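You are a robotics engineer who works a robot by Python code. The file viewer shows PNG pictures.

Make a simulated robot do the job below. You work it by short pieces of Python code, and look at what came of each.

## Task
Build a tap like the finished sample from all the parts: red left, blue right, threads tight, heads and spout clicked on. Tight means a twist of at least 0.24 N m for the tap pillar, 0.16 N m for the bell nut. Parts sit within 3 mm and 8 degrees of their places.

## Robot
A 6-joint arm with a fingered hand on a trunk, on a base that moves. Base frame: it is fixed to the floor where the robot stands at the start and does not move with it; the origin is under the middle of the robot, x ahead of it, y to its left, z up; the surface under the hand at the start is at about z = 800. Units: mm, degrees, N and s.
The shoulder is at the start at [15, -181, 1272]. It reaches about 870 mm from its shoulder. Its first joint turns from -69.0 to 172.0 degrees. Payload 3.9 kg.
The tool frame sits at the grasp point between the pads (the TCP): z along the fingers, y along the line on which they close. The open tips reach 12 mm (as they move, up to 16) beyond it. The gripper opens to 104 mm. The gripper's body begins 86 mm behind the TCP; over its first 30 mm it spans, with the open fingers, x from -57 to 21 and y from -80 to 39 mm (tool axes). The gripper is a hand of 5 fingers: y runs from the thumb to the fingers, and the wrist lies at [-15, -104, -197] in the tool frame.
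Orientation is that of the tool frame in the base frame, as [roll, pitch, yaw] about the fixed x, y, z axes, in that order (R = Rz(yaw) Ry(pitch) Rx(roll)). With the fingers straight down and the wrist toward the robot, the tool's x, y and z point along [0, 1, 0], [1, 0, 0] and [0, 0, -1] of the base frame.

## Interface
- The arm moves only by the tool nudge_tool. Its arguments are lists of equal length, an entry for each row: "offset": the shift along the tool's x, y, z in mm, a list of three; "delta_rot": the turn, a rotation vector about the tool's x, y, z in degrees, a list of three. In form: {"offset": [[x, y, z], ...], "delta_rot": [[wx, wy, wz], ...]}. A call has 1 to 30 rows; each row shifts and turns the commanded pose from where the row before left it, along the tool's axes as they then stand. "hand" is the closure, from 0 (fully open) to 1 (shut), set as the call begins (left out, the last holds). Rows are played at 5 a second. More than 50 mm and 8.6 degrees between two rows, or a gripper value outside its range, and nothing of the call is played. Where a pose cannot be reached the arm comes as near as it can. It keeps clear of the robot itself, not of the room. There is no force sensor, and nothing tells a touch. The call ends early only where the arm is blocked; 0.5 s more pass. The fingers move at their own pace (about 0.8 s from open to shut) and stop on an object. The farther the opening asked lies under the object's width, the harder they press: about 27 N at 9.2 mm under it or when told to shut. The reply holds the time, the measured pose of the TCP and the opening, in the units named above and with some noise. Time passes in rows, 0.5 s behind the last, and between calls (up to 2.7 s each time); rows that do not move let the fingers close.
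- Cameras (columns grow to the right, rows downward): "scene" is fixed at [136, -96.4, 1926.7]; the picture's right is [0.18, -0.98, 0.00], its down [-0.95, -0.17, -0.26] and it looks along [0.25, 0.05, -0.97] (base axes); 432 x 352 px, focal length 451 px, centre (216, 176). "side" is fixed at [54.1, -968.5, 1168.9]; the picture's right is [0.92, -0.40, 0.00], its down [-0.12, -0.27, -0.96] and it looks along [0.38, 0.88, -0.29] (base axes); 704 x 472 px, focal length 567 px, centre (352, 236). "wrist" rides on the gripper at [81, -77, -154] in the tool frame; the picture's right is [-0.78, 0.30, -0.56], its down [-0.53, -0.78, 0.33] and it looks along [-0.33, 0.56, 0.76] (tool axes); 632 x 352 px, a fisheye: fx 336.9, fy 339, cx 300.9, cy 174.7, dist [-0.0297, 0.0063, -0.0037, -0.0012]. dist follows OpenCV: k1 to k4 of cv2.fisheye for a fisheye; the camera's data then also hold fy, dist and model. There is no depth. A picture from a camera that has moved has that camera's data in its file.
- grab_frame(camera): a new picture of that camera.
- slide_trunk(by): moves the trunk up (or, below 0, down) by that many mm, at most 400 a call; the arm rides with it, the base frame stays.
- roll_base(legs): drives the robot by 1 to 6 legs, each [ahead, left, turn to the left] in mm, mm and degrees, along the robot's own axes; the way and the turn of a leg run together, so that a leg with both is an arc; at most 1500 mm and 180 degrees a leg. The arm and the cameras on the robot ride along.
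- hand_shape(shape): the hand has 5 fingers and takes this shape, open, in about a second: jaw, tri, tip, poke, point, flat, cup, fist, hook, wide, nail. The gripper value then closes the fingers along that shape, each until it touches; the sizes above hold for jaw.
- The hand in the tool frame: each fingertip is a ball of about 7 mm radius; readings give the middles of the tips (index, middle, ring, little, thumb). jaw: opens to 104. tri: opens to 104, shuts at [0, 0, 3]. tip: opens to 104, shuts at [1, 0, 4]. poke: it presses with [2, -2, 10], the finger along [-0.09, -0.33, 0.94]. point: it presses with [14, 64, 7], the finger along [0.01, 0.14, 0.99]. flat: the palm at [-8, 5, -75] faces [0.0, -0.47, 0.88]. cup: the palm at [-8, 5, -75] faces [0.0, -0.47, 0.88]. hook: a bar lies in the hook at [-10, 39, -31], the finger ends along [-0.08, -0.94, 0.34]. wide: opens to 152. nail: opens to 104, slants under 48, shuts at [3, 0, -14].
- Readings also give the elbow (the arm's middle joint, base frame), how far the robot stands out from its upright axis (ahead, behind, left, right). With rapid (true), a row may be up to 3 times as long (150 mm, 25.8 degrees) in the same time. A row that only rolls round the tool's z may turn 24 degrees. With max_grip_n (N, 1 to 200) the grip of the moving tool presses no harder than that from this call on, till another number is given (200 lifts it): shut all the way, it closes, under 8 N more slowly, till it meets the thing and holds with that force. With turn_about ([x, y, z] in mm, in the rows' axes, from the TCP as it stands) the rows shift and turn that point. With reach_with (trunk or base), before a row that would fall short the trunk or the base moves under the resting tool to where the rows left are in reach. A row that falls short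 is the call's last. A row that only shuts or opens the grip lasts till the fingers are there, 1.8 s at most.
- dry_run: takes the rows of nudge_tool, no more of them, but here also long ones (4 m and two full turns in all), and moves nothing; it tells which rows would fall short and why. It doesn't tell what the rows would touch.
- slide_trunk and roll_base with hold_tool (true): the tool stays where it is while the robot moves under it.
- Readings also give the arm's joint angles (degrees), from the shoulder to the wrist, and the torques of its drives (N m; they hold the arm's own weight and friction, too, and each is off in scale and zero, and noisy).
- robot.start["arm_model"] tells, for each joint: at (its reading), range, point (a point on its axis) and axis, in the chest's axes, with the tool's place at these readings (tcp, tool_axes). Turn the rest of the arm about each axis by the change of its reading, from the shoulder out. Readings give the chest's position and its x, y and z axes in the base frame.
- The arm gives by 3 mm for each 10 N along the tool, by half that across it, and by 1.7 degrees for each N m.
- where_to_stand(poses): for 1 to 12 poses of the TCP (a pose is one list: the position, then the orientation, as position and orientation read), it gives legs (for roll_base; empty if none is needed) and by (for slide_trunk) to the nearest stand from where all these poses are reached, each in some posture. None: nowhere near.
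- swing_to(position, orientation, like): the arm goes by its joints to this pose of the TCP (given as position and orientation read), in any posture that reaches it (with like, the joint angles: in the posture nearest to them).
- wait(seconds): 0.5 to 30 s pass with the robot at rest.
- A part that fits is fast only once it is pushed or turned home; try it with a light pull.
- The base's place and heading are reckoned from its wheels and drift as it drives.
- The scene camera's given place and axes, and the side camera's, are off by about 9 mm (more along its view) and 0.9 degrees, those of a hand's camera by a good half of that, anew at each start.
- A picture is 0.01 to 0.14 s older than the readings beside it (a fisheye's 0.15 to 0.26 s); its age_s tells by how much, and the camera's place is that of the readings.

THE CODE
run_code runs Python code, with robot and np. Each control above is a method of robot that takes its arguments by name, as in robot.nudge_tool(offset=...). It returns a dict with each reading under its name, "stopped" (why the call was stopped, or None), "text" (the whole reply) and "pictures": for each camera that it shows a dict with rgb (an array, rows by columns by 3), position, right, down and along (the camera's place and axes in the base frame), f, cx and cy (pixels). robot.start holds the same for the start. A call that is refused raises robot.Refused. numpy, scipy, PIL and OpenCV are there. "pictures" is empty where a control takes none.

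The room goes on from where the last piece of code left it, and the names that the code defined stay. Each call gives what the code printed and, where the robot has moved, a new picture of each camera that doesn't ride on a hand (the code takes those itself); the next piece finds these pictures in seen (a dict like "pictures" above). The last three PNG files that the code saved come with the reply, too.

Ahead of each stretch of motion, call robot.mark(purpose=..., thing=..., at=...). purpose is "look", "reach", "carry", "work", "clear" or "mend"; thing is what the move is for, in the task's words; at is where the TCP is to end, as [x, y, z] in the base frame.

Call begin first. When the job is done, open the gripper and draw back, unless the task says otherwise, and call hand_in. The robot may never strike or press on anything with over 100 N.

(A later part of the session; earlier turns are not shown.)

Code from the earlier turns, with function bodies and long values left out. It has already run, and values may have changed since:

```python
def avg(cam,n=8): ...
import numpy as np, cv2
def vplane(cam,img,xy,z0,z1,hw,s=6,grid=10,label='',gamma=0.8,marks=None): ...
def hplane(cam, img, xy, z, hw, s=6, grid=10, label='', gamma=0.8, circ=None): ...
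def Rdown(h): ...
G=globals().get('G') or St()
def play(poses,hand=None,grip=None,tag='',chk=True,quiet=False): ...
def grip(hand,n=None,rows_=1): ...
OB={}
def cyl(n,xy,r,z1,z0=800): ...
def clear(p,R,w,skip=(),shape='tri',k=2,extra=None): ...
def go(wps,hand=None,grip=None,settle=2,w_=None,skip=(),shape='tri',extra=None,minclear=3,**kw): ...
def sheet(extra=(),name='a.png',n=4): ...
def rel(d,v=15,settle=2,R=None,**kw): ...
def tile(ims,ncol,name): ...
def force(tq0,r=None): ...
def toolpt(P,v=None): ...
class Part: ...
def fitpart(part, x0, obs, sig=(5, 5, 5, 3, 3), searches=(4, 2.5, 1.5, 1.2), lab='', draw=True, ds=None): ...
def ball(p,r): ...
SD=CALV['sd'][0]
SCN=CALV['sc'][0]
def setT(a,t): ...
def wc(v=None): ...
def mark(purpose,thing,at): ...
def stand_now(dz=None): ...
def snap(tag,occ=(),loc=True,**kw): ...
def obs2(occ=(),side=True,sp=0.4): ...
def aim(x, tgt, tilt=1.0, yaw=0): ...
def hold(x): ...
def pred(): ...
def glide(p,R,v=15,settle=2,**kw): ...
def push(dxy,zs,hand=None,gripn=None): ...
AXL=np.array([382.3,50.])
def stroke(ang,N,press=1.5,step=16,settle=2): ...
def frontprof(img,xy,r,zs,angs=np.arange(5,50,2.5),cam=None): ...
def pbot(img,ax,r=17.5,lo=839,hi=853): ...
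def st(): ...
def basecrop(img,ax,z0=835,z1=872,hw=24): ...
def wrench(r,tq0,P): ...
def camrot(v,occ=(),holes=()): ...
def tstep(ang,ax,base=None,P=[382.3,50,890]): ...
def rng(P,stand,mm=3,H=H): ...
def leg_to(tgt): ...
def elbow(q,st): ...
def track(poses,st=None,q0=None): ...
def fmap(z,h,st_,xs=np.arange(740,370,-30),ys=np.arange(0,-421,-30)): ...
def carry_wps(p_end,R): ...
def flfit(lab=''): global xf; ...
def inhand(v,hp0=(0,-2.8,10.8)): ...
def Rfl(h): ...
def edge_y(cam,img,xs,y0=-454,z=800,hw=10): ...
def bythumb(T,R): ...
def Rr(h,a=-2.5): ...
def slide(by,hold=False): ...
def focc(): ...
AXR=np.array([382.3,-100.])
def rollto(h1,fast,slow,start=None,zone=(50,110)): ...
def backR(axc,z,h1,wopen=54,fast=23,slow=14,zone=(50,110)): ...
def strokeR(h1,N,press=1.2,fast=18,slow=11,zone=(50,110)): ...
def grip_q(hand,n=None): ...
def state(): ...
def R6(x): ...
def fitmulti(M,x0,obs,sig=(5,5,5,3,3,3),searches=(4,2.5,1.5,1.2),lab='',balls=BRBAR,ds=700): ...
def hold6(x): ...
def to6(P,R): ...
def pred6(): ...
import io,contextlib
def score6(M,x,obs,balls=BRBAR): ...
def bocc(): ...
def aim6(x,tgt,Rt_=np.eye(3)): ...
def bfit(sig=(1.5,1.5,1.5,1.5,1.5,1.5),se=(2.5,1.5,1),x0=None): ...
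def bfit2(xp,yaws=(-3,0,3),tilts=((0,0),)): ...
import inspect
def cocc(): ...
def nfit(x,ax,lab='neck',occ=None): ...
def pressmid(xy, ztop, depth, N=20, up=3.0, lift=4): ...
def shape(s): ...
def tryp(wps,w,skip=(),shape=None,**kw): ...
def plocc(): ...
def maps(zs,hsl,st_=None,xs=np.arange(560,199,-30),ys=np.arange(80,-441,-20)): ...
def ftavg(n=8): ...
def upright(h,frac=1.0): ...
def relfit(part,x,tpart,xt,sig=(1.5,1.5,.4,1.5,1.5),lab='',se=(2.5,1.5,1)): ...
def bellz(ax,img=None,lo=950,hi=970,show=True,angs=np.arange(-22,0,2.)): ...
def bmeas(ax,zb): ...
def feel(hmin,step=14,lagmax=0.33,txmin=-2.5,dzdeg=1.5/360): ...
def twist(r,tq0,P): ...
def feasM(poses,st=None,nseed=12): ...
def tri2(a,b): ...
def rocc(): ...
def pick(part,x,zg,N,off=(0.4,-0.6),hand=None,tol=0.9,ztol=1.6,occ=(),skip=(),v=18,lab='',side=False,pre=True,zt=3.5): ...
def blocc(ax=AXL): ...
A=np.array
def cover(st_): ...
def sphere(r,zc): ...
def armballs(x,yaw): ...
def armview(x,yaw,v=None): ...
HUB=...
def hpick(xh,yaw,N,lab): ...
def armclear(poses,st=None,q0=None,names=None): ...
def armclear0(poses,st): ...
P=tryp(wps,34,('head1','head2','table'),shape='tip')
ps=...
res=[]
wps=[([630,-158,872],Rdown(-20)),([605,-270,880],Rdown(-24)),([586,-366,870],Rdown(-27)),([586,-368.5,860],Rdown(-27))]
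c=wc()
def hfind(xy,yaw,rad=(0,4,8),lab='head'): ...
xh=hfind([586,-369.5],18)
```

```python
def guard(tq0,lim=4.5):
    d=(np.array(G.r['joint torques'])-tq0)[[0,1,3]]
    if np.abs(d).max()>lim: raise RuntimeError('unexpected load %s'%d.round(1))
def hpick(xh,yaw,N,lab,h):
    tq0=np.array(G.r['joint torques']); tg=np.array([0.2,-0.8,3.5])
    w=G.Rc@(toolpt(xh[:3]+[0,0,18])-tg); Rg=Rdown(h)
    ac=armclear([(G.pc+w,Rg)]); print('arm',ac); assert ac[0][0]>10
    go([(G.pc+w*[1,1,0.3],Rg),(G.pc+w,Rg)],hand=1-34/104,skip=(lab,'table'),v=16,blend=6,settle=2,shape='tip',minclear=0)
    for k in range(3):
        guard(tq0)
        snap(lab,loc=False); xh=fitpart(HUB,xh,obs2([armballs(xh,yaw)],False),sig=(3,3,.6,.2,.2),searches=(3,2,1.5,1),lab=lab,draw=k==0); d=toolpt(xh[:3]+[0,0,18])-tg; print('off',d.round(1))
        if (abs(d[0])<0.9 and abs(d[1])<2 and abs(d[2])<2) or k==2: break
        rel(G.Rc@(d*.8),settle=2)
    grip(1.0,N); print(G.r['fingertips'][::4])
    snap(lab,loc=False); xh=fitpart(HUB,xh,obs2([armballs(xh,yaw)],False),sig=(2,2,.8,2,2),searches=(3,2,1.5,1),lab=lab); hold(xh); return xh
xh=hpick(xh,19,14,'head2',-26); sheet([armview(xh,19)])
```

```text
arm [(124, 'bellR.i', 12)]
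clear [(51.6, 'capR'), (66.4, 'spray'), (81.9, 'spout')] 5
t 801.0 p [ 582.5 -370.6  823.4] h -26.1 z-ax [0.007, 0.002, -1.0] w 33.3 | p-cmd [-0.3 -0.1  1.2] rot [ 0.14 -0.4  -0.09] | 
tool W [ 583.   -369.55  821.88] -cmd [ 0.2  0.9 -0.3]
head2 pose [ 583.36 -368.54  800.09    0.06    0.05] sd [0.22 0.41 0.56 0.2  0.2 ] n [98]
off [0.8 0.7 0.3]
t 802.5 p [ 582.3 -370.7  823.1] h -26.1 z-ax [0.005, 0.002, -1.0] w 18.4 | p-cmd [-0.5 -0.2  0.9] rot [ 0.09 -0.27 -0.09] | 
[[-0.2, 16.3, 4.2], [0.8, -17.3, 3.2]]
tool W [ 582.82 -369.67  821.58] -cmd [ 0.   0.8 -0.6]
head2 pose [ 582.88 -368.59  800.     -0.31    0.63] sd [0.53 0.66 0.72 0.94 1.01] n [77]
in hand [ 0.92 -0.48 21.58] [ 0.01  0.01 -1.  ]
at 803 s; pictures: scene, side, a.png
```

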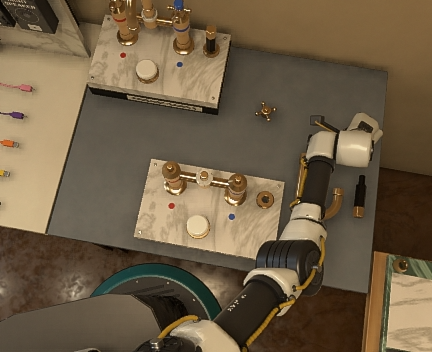

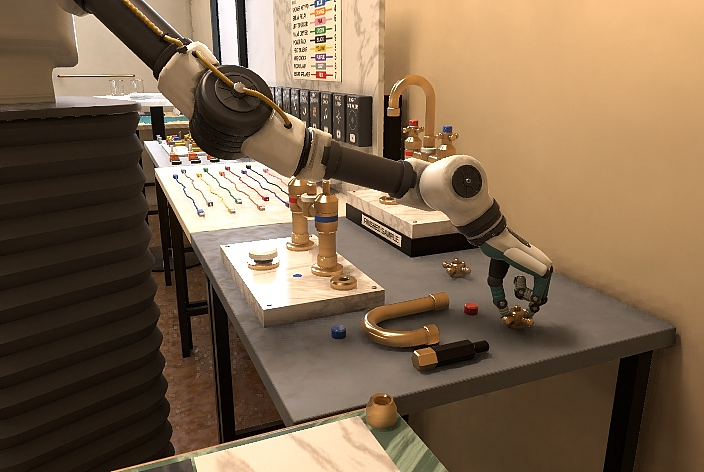

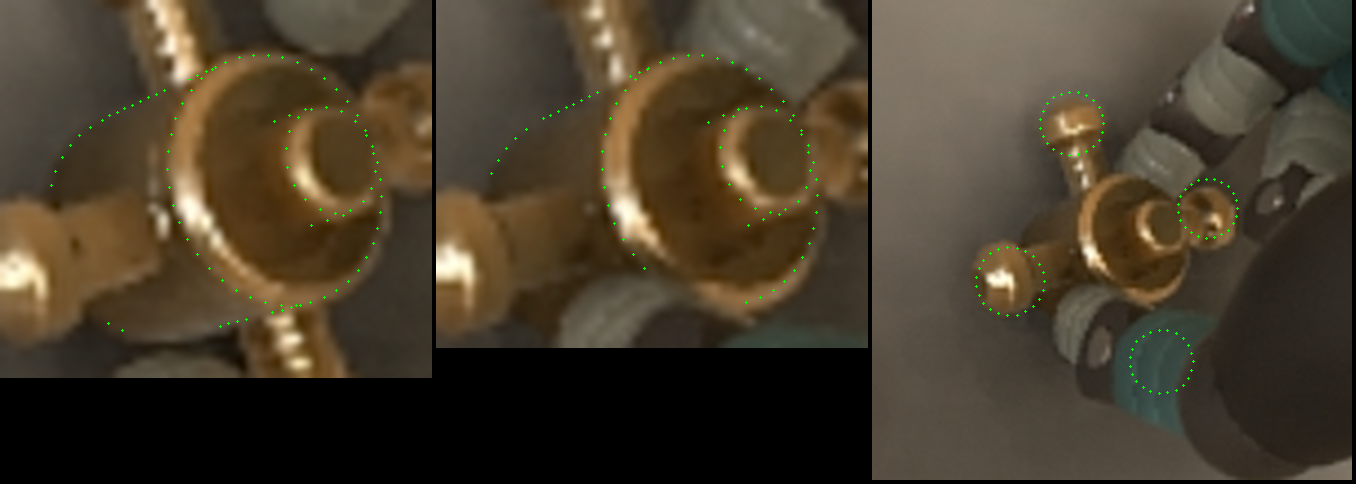

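```python
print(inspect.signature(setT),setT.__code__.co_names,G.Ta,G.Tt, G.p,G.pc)
setT(G.Ta,G.Tt+np.array([0,9.5,0])); print(G.Ta,G.Tt,G.p,G.pc,stand_now())
snap('head2',loc=False); print(pred())
OB.pop('head2')
Rf=Rdown(46); pf=np.r_[AXL,998]-Rf@G.hp
wps=[(G.pc+[0,0,35],G.Rc),([560,-270,930],Rdown(-10)),([500,-90,1015],Rdown(25)),([440,25,1028],Rdown(42)),(pf,Rf)]
P=tryp(wps,19,('table',),shape='tip'); print(armclear(P))
```

```text
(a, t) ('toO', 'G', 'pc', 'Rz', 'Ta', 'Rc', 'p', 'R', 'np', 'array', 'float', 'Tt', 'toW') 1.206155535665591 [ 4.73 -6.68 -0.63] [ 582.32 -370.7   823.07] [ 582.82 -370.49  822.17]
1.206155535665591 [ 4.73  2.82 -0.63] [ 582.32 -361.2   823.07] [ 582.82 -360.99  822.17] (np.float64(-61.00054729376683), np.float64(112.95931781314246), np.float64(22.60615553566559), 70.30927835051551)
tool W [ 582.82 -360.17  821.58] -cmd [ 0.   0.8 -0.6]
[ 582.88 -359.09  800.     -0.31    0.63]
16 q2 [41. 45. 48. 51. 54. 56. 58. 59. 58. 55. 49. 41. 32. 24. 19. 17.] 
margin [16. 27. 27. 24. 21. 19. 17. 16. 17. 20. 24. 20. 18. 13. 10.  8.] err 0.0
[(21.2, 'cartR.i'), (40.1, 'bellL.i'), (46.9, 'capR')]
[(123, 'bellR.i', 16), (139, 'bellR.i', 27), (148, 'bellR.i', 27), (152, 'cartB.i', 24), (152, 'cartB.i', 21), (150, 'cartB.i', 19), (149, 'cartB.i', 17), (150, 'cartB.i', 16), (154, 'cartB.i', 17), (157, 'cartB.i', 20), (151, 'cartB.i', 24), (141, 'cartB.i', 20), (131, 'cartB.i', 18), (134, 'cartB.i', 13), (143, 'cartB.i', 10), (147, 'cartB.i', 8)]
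at 803 s; pictures: none, as the robot has not moved
```

```python
mark('carry','head',[382.3,50,991])
go(wps,shape='tip',skip=('table',),settle=3,v=40)
def hdocc(ax=AXL): return [ball(pred()[:3]+[0,0,16],32),ball([ax[0],ax[1],955],27)]
snap('head',hdocc(),newT=True)
BELLST=Part([(15.3,0),(20.3,0),(21,0.7),(21,18),(12,28),(6,28),(6,47.7),(5.2,48.5),(0,48.5),(0,0)],circ=[(20.8,0.3),(21,18),(12,28),(5.8,48)],sil=[((21,1),(21,17.5)),((20.7,18.4),(12.3,27.6)),((6,29),(6,47.5))])
def hfit(ax,yaw=0,x0=None,sig=(1.5,1.5,.8,2,2),zt=940.2):
    x=pred() if x0 is None else x0; xt=np.r_[ax,zt,0,0]
    with contextlib.redirect_stdout(io.StringIO()):
        xb_=fitpart(HUB,x,obs2([armballs(x,yaw)],True),sig=(2,2,1.5,2,2),searches=(2.5,1.5,1),draw=False)
        x=np.r_[x[:2],xb_[2],x[3:]]
        xw=fitpart(HUB,x,obs2([armballs(x,yaw)],False),sig=(1.5,1.5,.3,1.5,1.5),searches=(2.5,1.5,1))
        oc=[(HUB,xw),armballs(xw,yaw)]
        tw=fitpart(BELLST,xt,obs2(oc,False),sig=(2,2,.1,.2,.2),searches=(3,2,1.5,1))
        xs=fitpart(HUB,xw,obs2([armballs(xw,yaw)],True)[1:],sig=(1.5,1.5,1.5,.7,.7),searches=(2,1.5,1))
        ts=fitpart(BELLST,xt,obs2(oc,True)[1:],sig=(1.5,1.5,.3,.2,.2),searches=(2,1.5,1))
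    d=tw[:2]-xw[:2]; u=(xt[:3]-SD.pos)[:2]; u/=np.linalg.norm(u); rt=np.array([u[1],-u[0]])
    print('both',xb_.round(2),'\nwrist: part',xw.round(2),'tgt',tw[:3].round(2),'d',d.round(2),' | across: wrist %.2f side %.2f'%(d@rt,(ts[:2]-xs[:2])@rt),'side',xs.round(2),'rt',rt.round(2))
    G.ims.append(armview(xw,yaw)); return xw,tw
xw,tw=hfit(AXL); sheet(n=5)
```

```text
clear [(21.1, 'cartR.i'), (40.1, 'bellL.i'), (47.0, 'capR')] 16
t 807.2 p [ 380.7   52.1 1021.3] h 45.8 z-ax [0.002, 0.003, -1.0] w 18.0 | p-cmd [-2.6  2.4  1.7] rot [ 0.14 -0.14 -0.19] | 
locate d [-1.78 -2.1   1.29 -0.01  0.    0.09] n 137 e 0.18 sd [0.87 0.91 0.61]
T 1.3 [ 3.   0.3 -0.6]
tool W [ 380.34   49.93 1021.46] -cmd [-1.2  2.2  1.9]
both [379.87  49.67 999.94  -1.64   1.12] 
wrist: part [380.01  49.72 999.96  -1.52   0.83] tgt [383.45  49.95 940.2 ] d [3.44 0.23]  | across: wrist 3.20 side 3.08 side [379.69  49.8  999.73  -1.52   0.76] rt [ 0.95 -0.31]
at 807 s; pictures: scene, side, a.png
```

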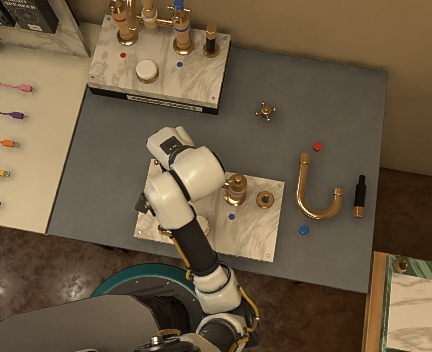

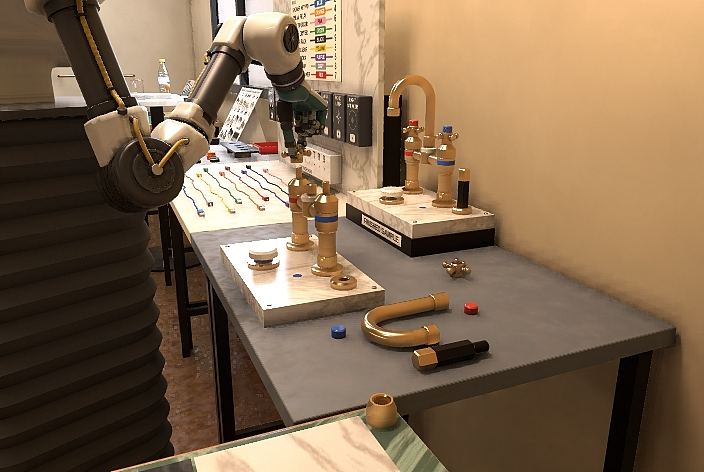

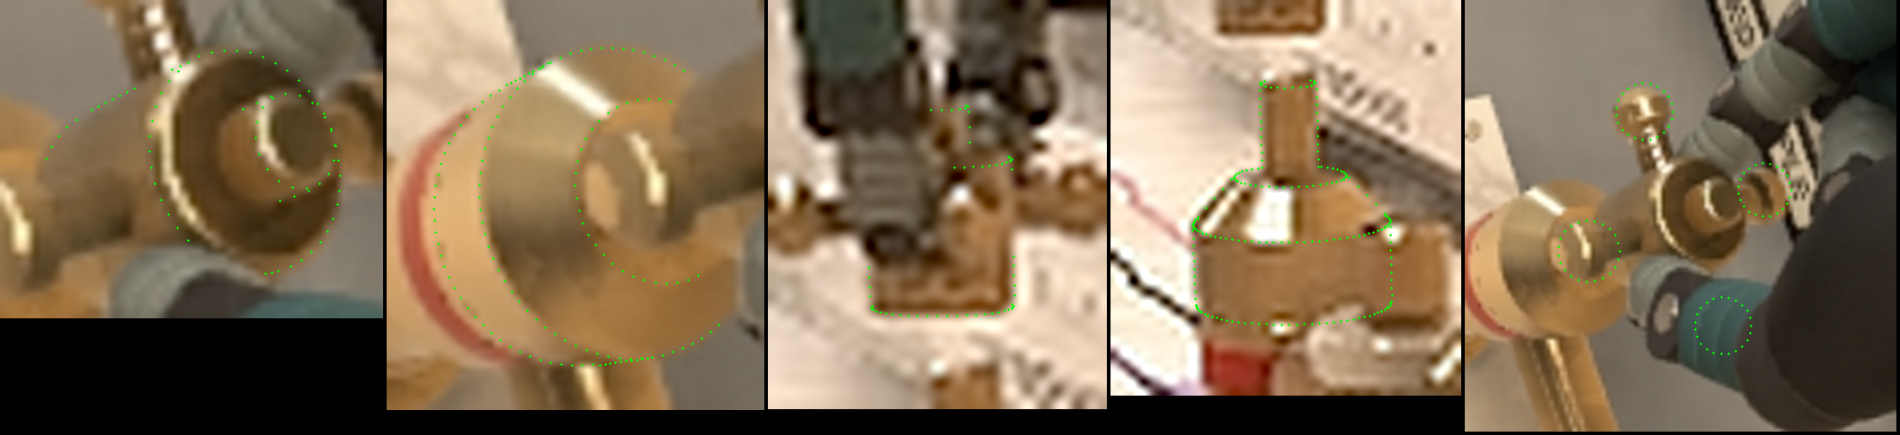

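```python
hold(xw); p,R=aim(xw,[383.0,50.0,991.8],tilt=0.7); glide(p,R,v=10,settle=3)
snap('head',hdocc()); xw,tw=hfit(AXL); sheet(n=5)
```

```text
in hand [ 0.11 -0.43 21.5 ] [ 0.01  0.03 -1.  ]
t 808.4 p [ 382.9   47.8 1010.1] h 46.3 z-ax [0.011, 0.014, -1.0] w 18.0 | p-cmd [-1.4  0.1 -1.4] rot [-0.27 -0.04  0.2 ] | 
locate d [ 0.88  0.61 -0.58  0.01 -0.02  0.02] n 134 e 0.19 sd [0.54 0.55 0.53]
tool W [ 384.92   49.01 1010.05] -cmd [ 0.6  1.3 -1.4]
both [384.38  49.1  988.5   -0.71   1.32] 
wrist: part [384.54  49.03 988.52  -0.82   0.95] tgt [383.8   49.99 940.2 ] d [-0.74  0.96]  | across: wrist -1.00 side -1.51 side [384.25  49.14 988.37  -0.76   1.01] rt [ 0.95 -0.31]
at 808 s; pictures: scene, side, a.png
```

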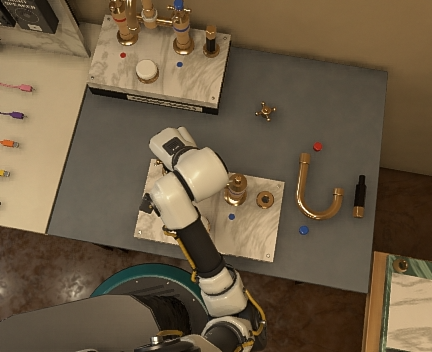

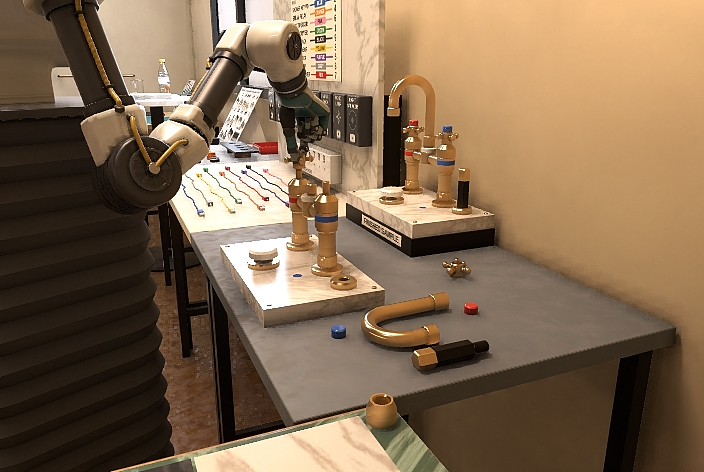

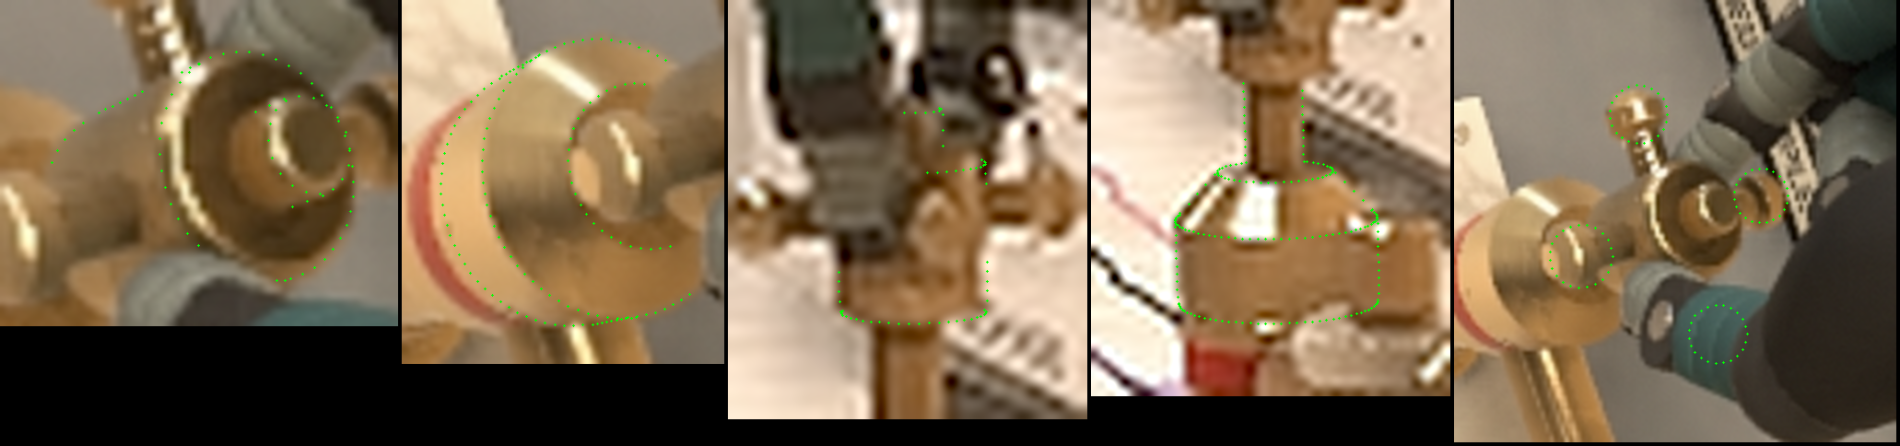

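```python
hold(xw)
push([-0.9,0.9],[-0.3,0.5,2,4,7,10,10,10])
snap('head',hdocc()); x=fitpart(HUB,pred(),obs2([armballs(pred(),0)],True),sig=(2,2,2,2,2),searches=(2.5,1.5,1),lab='head'); print(G.r['fingertips'][::4]); sheet([vplane(SD,G.sd['rgb'],AXL,945,1030,35,s=6)])
```

```text
in hand [ 0.21 -0.57 21.53] [ 0.    0.04 -1.  ]
t 810.1 p [381.1  48.5 999.4] h 46.3 z-ax [0.012, 0.015, -1.0] w 18.0 | p-cmd [-2.3 -0.1 -2.1] rot [-0.2  -0.11  0.2 ] | 
force [0.2 0.1 0.3] give [-0.8 -0.2 -0.7]
locate d [ 0.61  0.96  1.32  0.03 -0.02  0.05] n 136 e 0.15 sd [0.52 0.53 0.5 ]
tool W [ 382.75   49.86 1000.44] -cmd [-0.6  1.3 -1. ]
head pose [381.72  50.36 978.67  -1.     2.25] sd [0.54 0.36 0.44 0.83 1.08] n [79, 59]
[[-0.6, 14.8, 4.5], [1.1, -17.0, 3.2]]
at 810 s; pictures: scene, side, a.png
```

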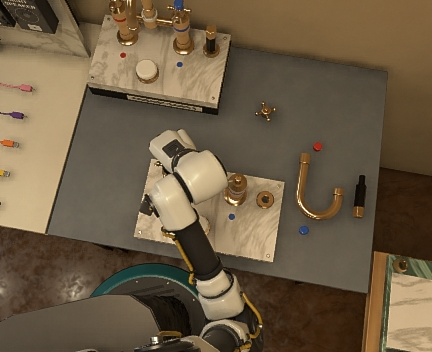

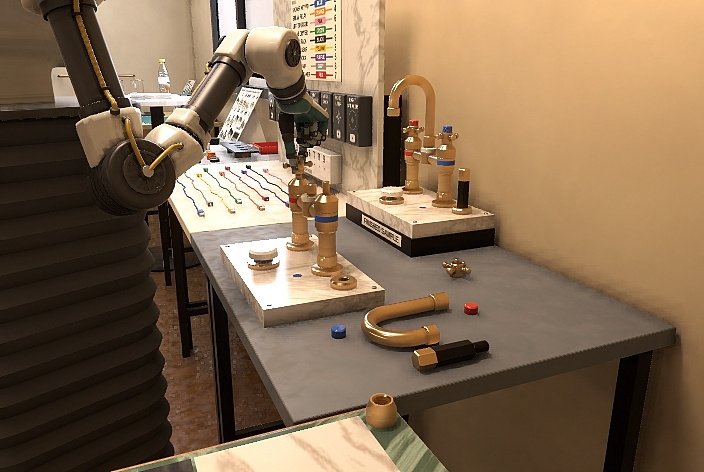

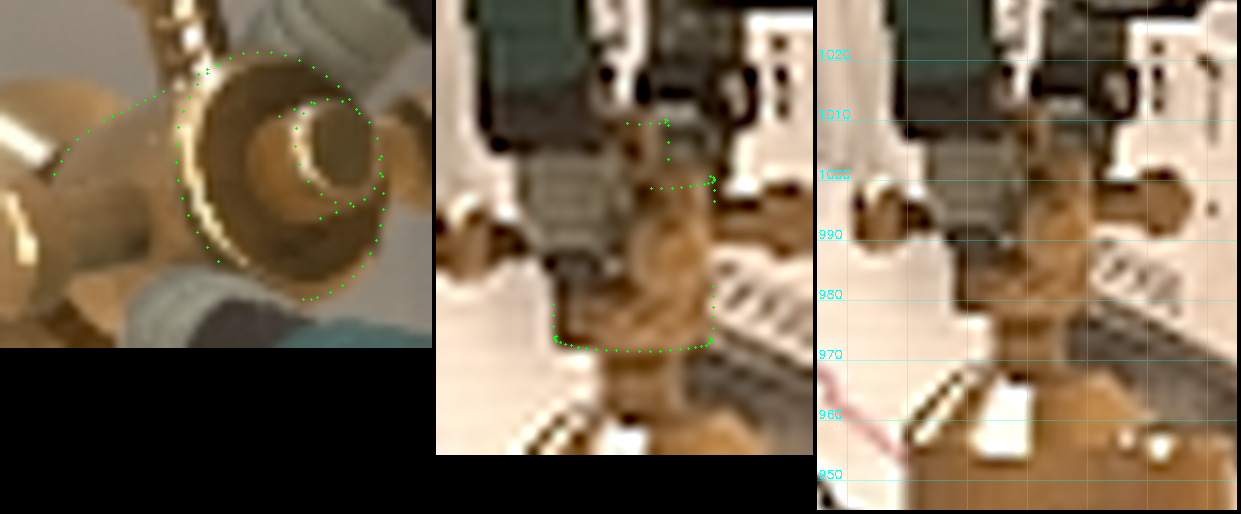

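```python
mark('work','head',[382.3,50,989])
tq0=np.array(G.r['joint torques']); e0=G.p-G.pc; p0=G.pc+[0.7,0,0]
play([(p0-[0,0,z],G.Rc) for z in (2,4.5,6,6)],hand=1.0,grip=22,chk=False,quiet=True)
def rd(tag=''):
    f=force(tq0); print(tag,'cmd dz %.1f'%(G.pc[2]-p0[2]),'z %.1f'%G.p[2],'F',f.round(1),'give',(G.p-G.pc-e0).round(1),G.r['fingertips'][::4]); return f
rd()
for z in (8,10,12,14):
    play([(p0-[0,0,z],G.Rc)],chk=False,quiet=True); f=rd()
    if f[2]>18: break
snap('head',hdocc()); x=fitpart(HUB,np.r_[AXL,970.5,0,0],obs2([armballs(np.r_[AXL,970.5,0,0],0)],True),sig=(2,2,3,2,2),searches=(3,2.5,1.5,1),lab='head'); print(toolpt(x[:3])); sheet([vplane(SD,G.sd['rgb'],AXL,945,1030,35,s=6)])
```

```text
cmd dz -6.0 z 993.2 F [-0.4 -0.1 -0.2] give [ 2.3 -0.5 -0.2] [[-0.6, 14.8, 4.5], [0.3, -15.5, 3.4]]
 cmd dz -8.0 z 992.5 F [-0.5  0.1 -0.2] give [ 1.7 -0.5  1.1] [[-0.6, 14.8, 4.5], [1.1, -15.9, 2.3]]
 cmd dz -10.0 z 991.9 F [-0.7 -0.7  3.3] give [ 0.9 -0.3  2.5] [[-0.6, 14.8, 4.5], [1.1, -15.9, 2.3]]
 cmd dz -12.0 z 990.4 F [-0.7 -0.8  4.3] give [2.2 0.1 3. ] [[-0.6, 14.8, 4.5], [1.1, -15.9, 2.3]]
 cmd dz -14.0 z 989.9 F [-1.4 -2.1  8.1] give [2.1 0.2 4.5] [[-0.6, 14.8, 4.5], [1.1, -15.9, 2.3]]
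locate d [-0.    0.05  0.55 -0.    0.    0.05] n 135 e 0.19 sd [0.51 0.52 0.5 ]
tool W [383.77  48.66 989.97] -cmd [-0.3  0.1  2.6]
head pose [382.71  50.06 969.84   0.69   1.23] sd [0.56 0.36 0.46 0.83 1.  ] n [80, 57]
[ 1.71 -0.16 20.14]
at 813 s; pictures: scene, side, a.png
```

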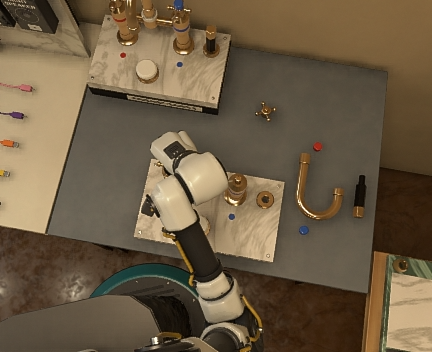

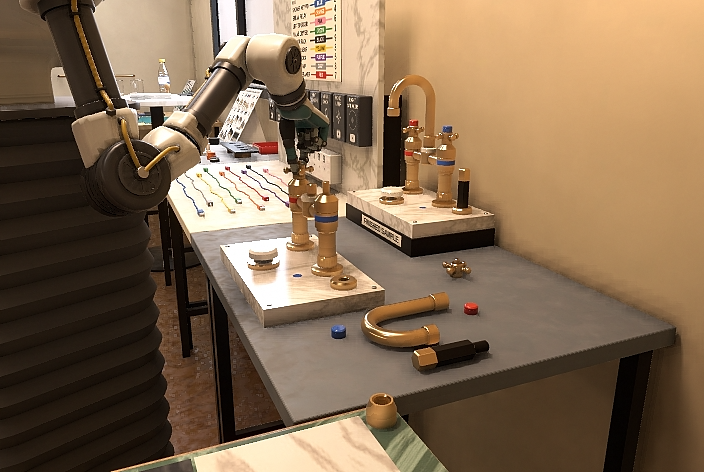

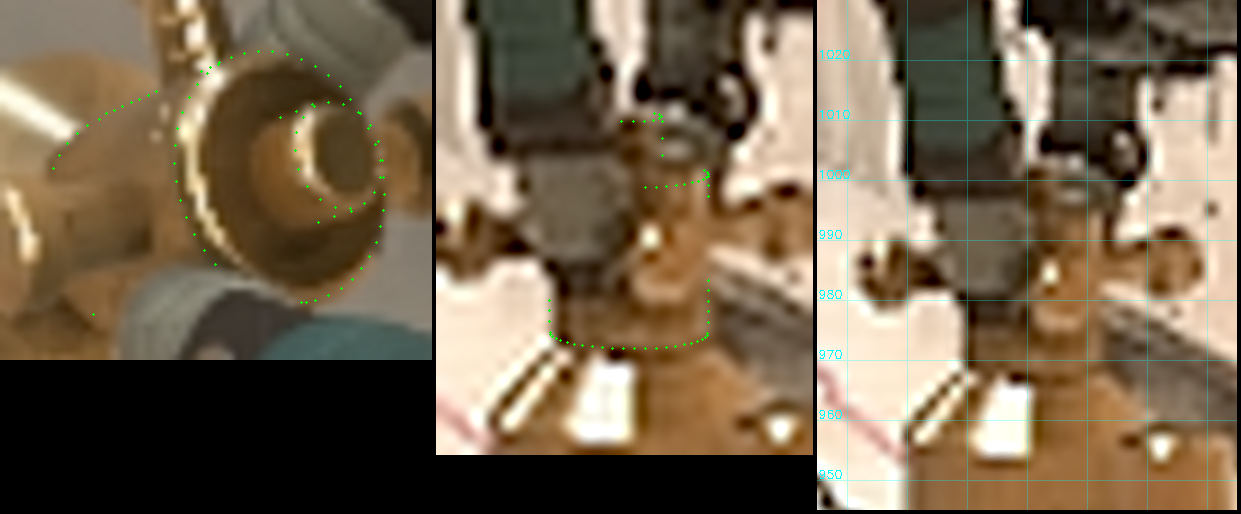

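```python
for z in (16,18,20):
    play([(p0-[0,0,z],G.Rc)],chk=False,quiet=True); f=rd()
    if f[2]>17: break
def hz(ax,z0):
    with contextlib.redirect_stdout(io.StringIO()):
        snap('head',hdocc(ax)); x0=np.r_[ax,z0,0,0]; x=fitpart(HUB,x0,obs2([armballs(x0,0)],True),sig=(2,2,3,1.5,1.5),searches=(3,2.5,1.5,1),draw=False)
    print('head',x.round(2),'in tool',toolpt(x[:3]).round(1)); G.ims.append(vplane(SD,G.sd['rgb'],ax,945,1030,35,s=6)); return x
x=hz(AXL,969); sheet()
```

```text
cmd dz -16.0 z 988.7 F [-2.8 -1.5 12.7] give [ 1.2 -0.8  5.3] [[-0.6, 14.8, 4.5], [1.1, -15.9, 2.3]]
 cmd dz -18.0 z 988.3 F [-3.4 -1.5 14.4] give [ 1.5 -0.7  6.9] [[-0.6, 14.8, 4.5], [1.1, -15.9, 2.3]]
 cmd dz -20.0 z 987.0 F [-1.8 -0.8 13.9] give [ 1.8 -0.4  7.6] [[-0.6, 14.8, 4.5], [1.1, -15.9, 2.3]]
head [383.04  50.3  970.18   0.82   0.97] in tool [ 1.9 -0.4 16.8]
at 815 s; pictures: scene, side, a.png
```

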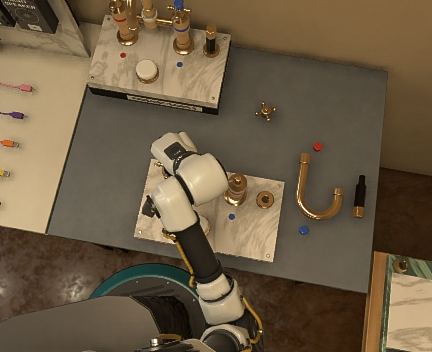

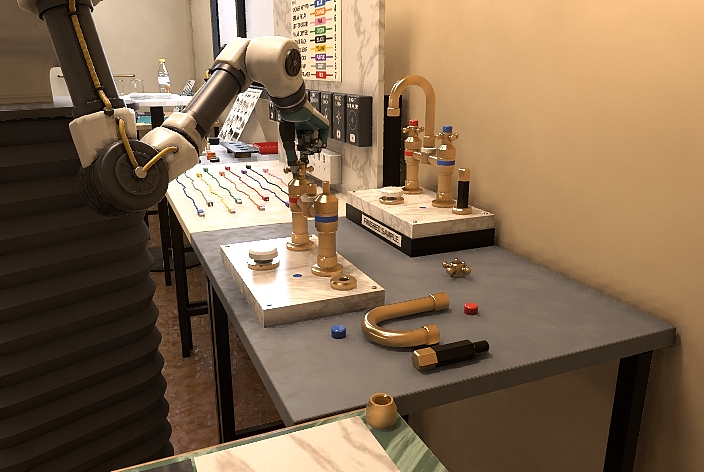

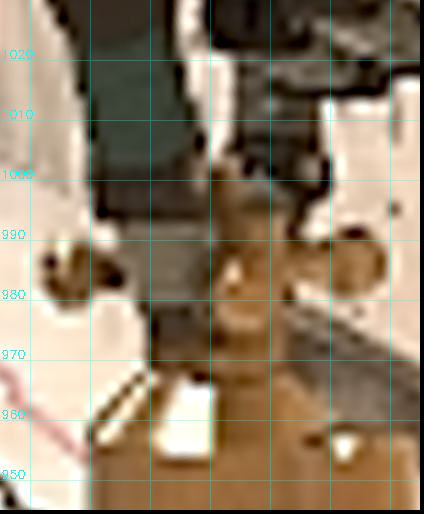

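```python
for z in (16,13.5,11.5,9.5):
    play([(p0-[0,0,z],G.Rc)],chk=False,quiet=True); f=rd()
    if f[2]<-4.5: break
x=hz(AXL,971); sheet()
```

```text
cmd dz -16.0 z 987.4 F [-0.3 -1.2  6. ] give [ 1.7 -0.2  4. ] [[-0.6, 14.8, 4.5], [0.2, -15.9, 1.7]]
 cmd dz -13.5 z 987.8 F [0.8 0.2 2.8] give [ 1.4 -0.7  1.9] [[-0.6, 14.8, 4.5], [0.2, -15.9, 1.7]]
 cmd dz -11.5 z 988.2 F [ 1.2  1.3 -0.4] give [ 1.2 -0.7  0.3] [[-0.6, 14.8, 4.5], [0.2, -15.9, 1.7]]
 cmd dz -9.5 z 988.5 F [ 0.5  0.  -4.5] give [ 1.  -0.2 -1.4] [[-0.6, 14.8, 4.5], [0.2, -15.9, 1.7]]
head [383.32  50.64 970.05   0.69   1.22] in tool [ 1.3 -0.  17.8]
at 816 s; pictures: scene, side, a.png
```

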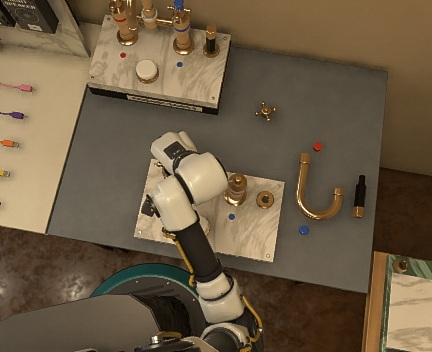

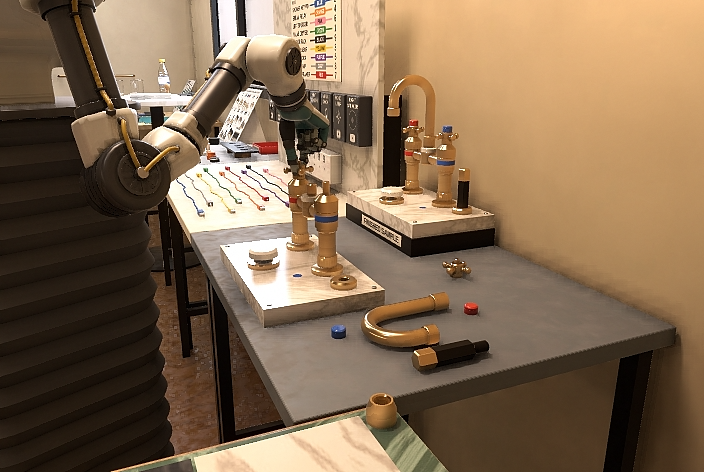

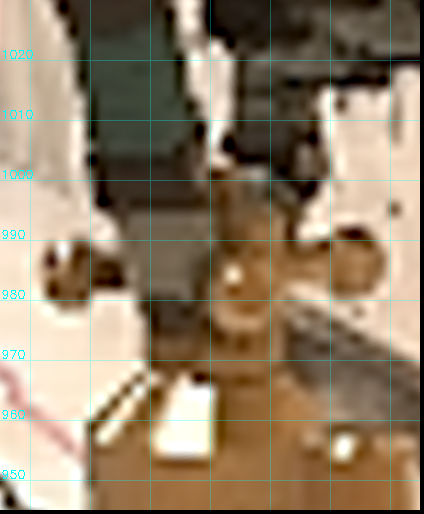

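```python
play([(p0-[0,0,7.8],G.Rc)],chk=False,quiet=True); f=rd()
x=hz(AXL,971); sheet()
```

```text
cmd dz -7.8 z 988.7 F [ 1.1 -1.9 -7. ] give [ 0.3 -1.1 -2.9] [[-0.6, 14.8, 4.5], [0.2, -15.9, 1.7]]
head [382.93  49.94 971.69   1.05   0.42] in tool [ 1.1 -0.2 18.1]
at 817 s; pictures: scene, side, a.png
```

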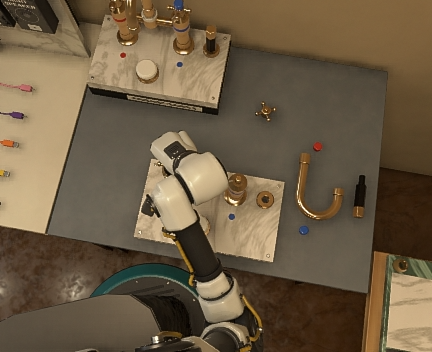

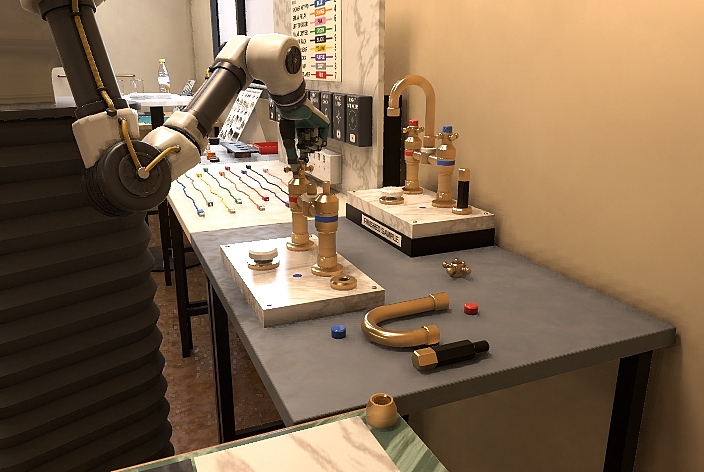

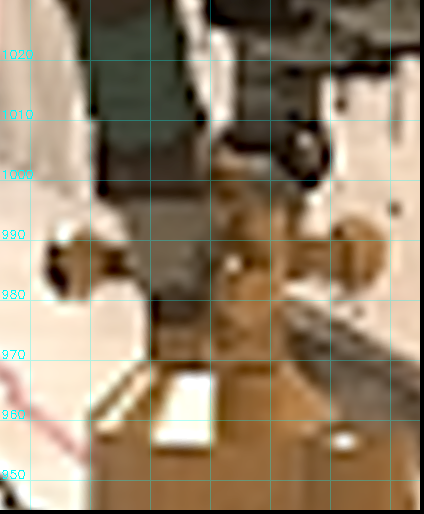

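```python
play([(p0-[0,0,z],G.Rc) for z in (11,14,16.5,17.5,17.5)],chk=False,quiet=True); rd()
mark('clear','head',[382.3,50,1022])
p=p0-[0,0,12.5]
play([(p,G.Rc),(p,G.Rc),(p+[0,0,5],G.Rc),(p+[0,0,18],G.Rc),(p+[0,0,30],G.Rc),(p+[0,0,33],G.Rc),(p+[0,0,33],G.Rc),(p+[0,0,33],G.Rc)],hand=1-33/104,chk=False)
G.hp=G.Rc.T@(np.r_[AXL,970]-G.p)
x=hz(AXL,970); G.ims.append(armview(x,0)); G.ims.append(vplane(SD,G.sd['rgb'],[382.3,-25],880,1030,110,s=4)); sheet(n=3); bellz(AXL,show=False); bellz(AXR,show=False)
```

```text
cmd dz -17.5 z 987.3 F [-2.6 -1.5  5. ] give [ 1.4 -0.8  5.4] [[0.1, 13.6, 2.7], [0.2, -15.9, 3.0]]
t 819.9 p [ 382.9   48.4 1020.1] h 46.3 z-ax [0.013, 0.016, -1.0] w 35.0 | p-cmd [-1.2 -0.2 -1.9] rot [-0.13 -0.18  0.2 ] | 
head [382.72  50.   969.8    0.03   1.  ] in tool [ 2.1 -1.5 51.1]
shoulder z 958.2 -> bottom 940.2 (grad 18.4)
shoulder z 958.2 -> bottom 940.2 (grad 16.3)
at 820 s; pictures: scene, side, a.png
```

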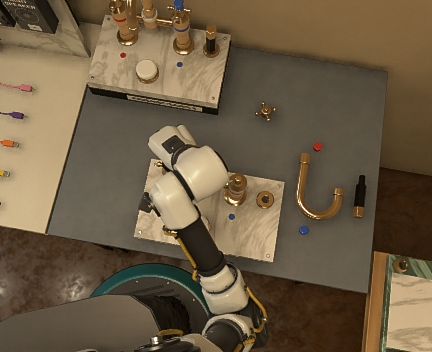

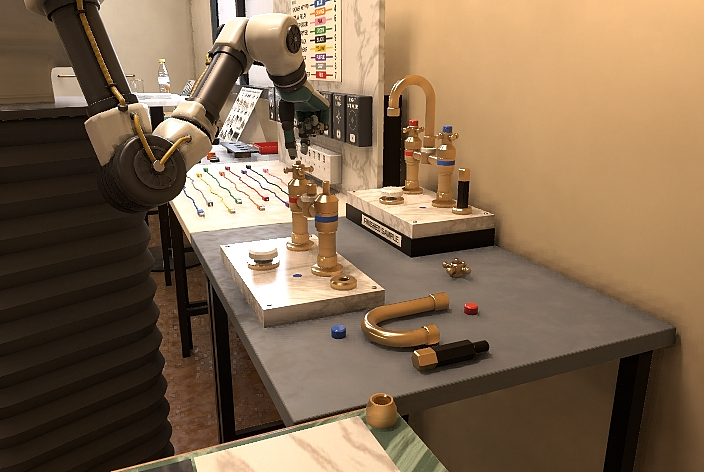

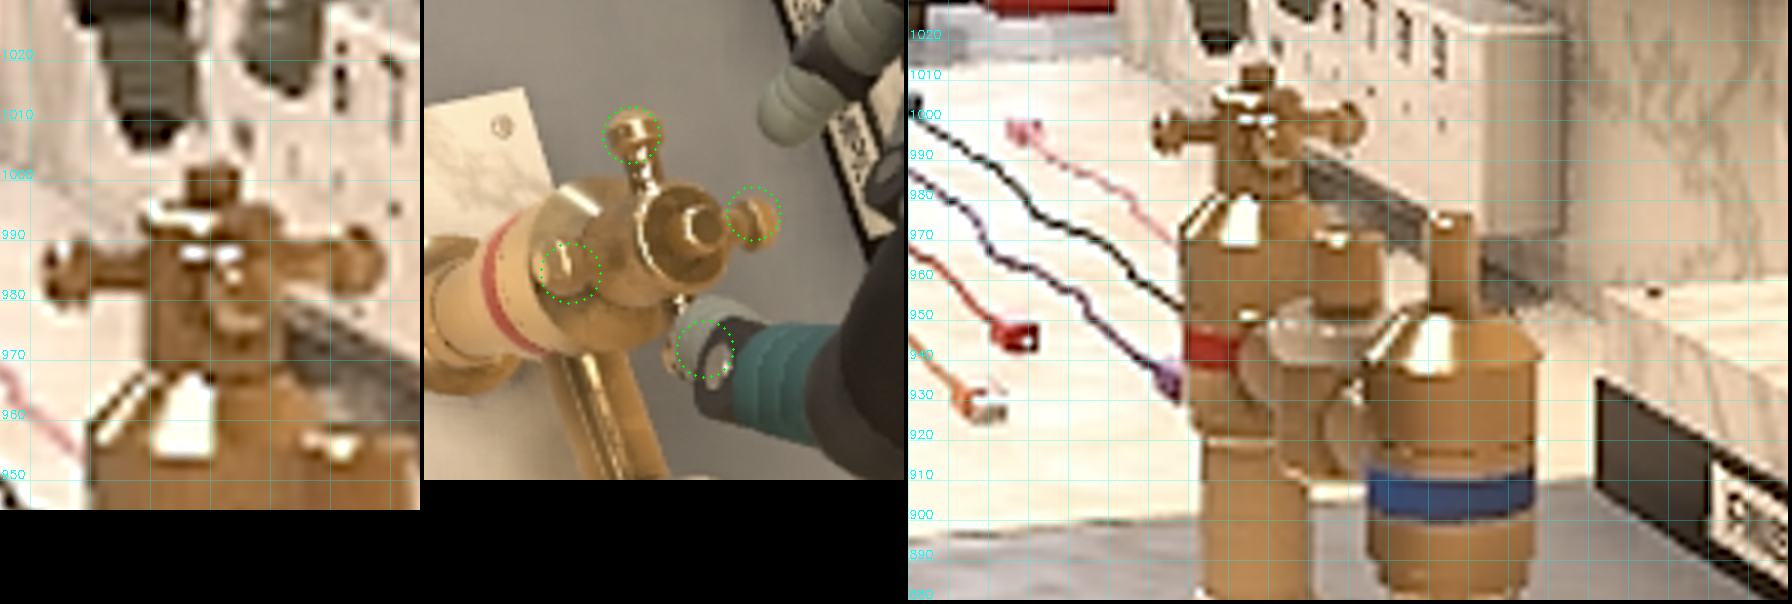

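```python
def yawview(ax,z=987.3,lab=''):
    im=hplane(wc(),G.v['rgb'],ax,z,36,9,grid=6,label=lab); return im
s=avg('scene',8)
tile([yawview([383,50.2],lab='ours'),hplane(SCN,s['rgb'],[742.3,100],1027,36,9,grid=6,label='sample R')],2,'a.png')
```

```text
at 820 s; pictures: a.png
```

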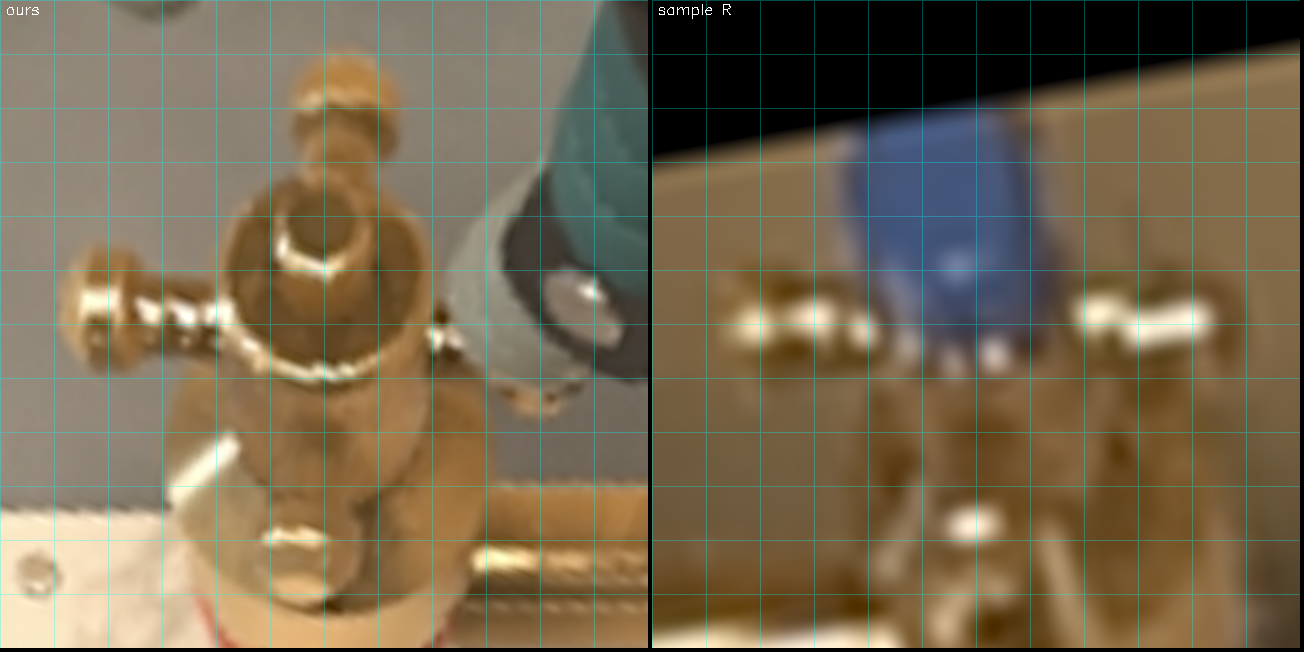

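```python
cyl('headL.i',AXL,29,994,980); cyl('headL.p',AXL,11.7,1008,968)
CAP=Part([(5.7,0),(10,0),(10.6,0.6),(10.6,10.5),(9.1,12),(0,12),(0,8),(5.7,8)],circ=[(10.4,0.3),(10.6,10.5),(9.1,12)],sil=[((10.6,1),(10.6,10.2))])
mark('reach','red cap',[552.6,-289.3,811])
wps=[([440,30,1026],Rdown(44)),([500,-90,1005],Rdown(36)),([548,-245,905],Rdown(27)),([552.6,-287,860],Rr(25,-1)),([552.6,-289.3,840],Rr(25,-1))]
P=tryp(wps,33,('capR',),shape='tip'); ac=armclear(P+[(A([552.6,-289.3,811]),Rdown(25))]); print(ac); print(clear([552.6,-289.3,811],Rdown(25),31,('capR','table'),'tip',3))
assert min(a[0] for a in ac)>15 and min(a[2] for a in ac)>3
go(wps,hand=1-31/104,shape='tip',skip=('capR','headL.p'),settle=3)
snap('capR',loc=False); xc=fitpart(CAP,np.r_[552.6,-289.3,800,0,0],obs2((),False),sig=(5,5,.6,.2,.2),searches=(5,4,3,2,1.5,1),lab='capR'); print(toolpt(xc[:3])); sheet([vplane(SD,G.sd['rgb'],[552.6,-289.3],790,825,20,s=10,grid=5)])
```

```text
14 q2 [20. 24. 31. 41. 49. 55. 58. 59. 59. 58. 56. 53. 51. 49.] 
margin [10. 14. 19. 22. 26. 20. 17. 16. 16. 17. 19. 22. 24. 26.] err 0.0
[(7.1, 'headL.p'), (16.1, 'headL.i'), (25.7, 'spout')]
[(144, 'cartB.i', 10), (132, 'cartB.i', 14), (128, 'cartB.i', 19), (137, 'cartB.i', 22), (147, 'cartB.i', 26), (153, 'cartB.i', 20), (152, 'cartB.i', 17), (151, 'cartB.i', 16), (155, 'cartB.i', 16), (163, 'cartB.i', 17), (169, 'bellR.i', 19), (170, 'bellR.i', 22), (157, 'spout', 24), (147, 'spout', 26), (120, 'spout', 21)]
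[(19.1, 'spout'), (92.1, 'spray'), (93.8, 'head1')]
clear [(16.1, 'headL.i'), (25.4, 'cartR.i'), (25.5, 'spout')] 14
t 824.3 p [ 551.8 -290.4  840.3] h 25.2 z-ax [0.017, 0.01, -1.0] w 29.8 | p-cmd [-0.8 -1.1  0.3] rot [ 0.13 -0.05  0.2 ] | 
tool W [ 552.21 -288.83  840.67] -cmd [-0.4  0.5  0.7]
capR pose [ 550.5  -290.74  800.11   -0.      0.  ] sd [0.38 0.23 0.59 0.2  0.2 ] n [73]
[-1.07 -3.09 40.51]
at 824 s; pictures: scene, side, a.png
```

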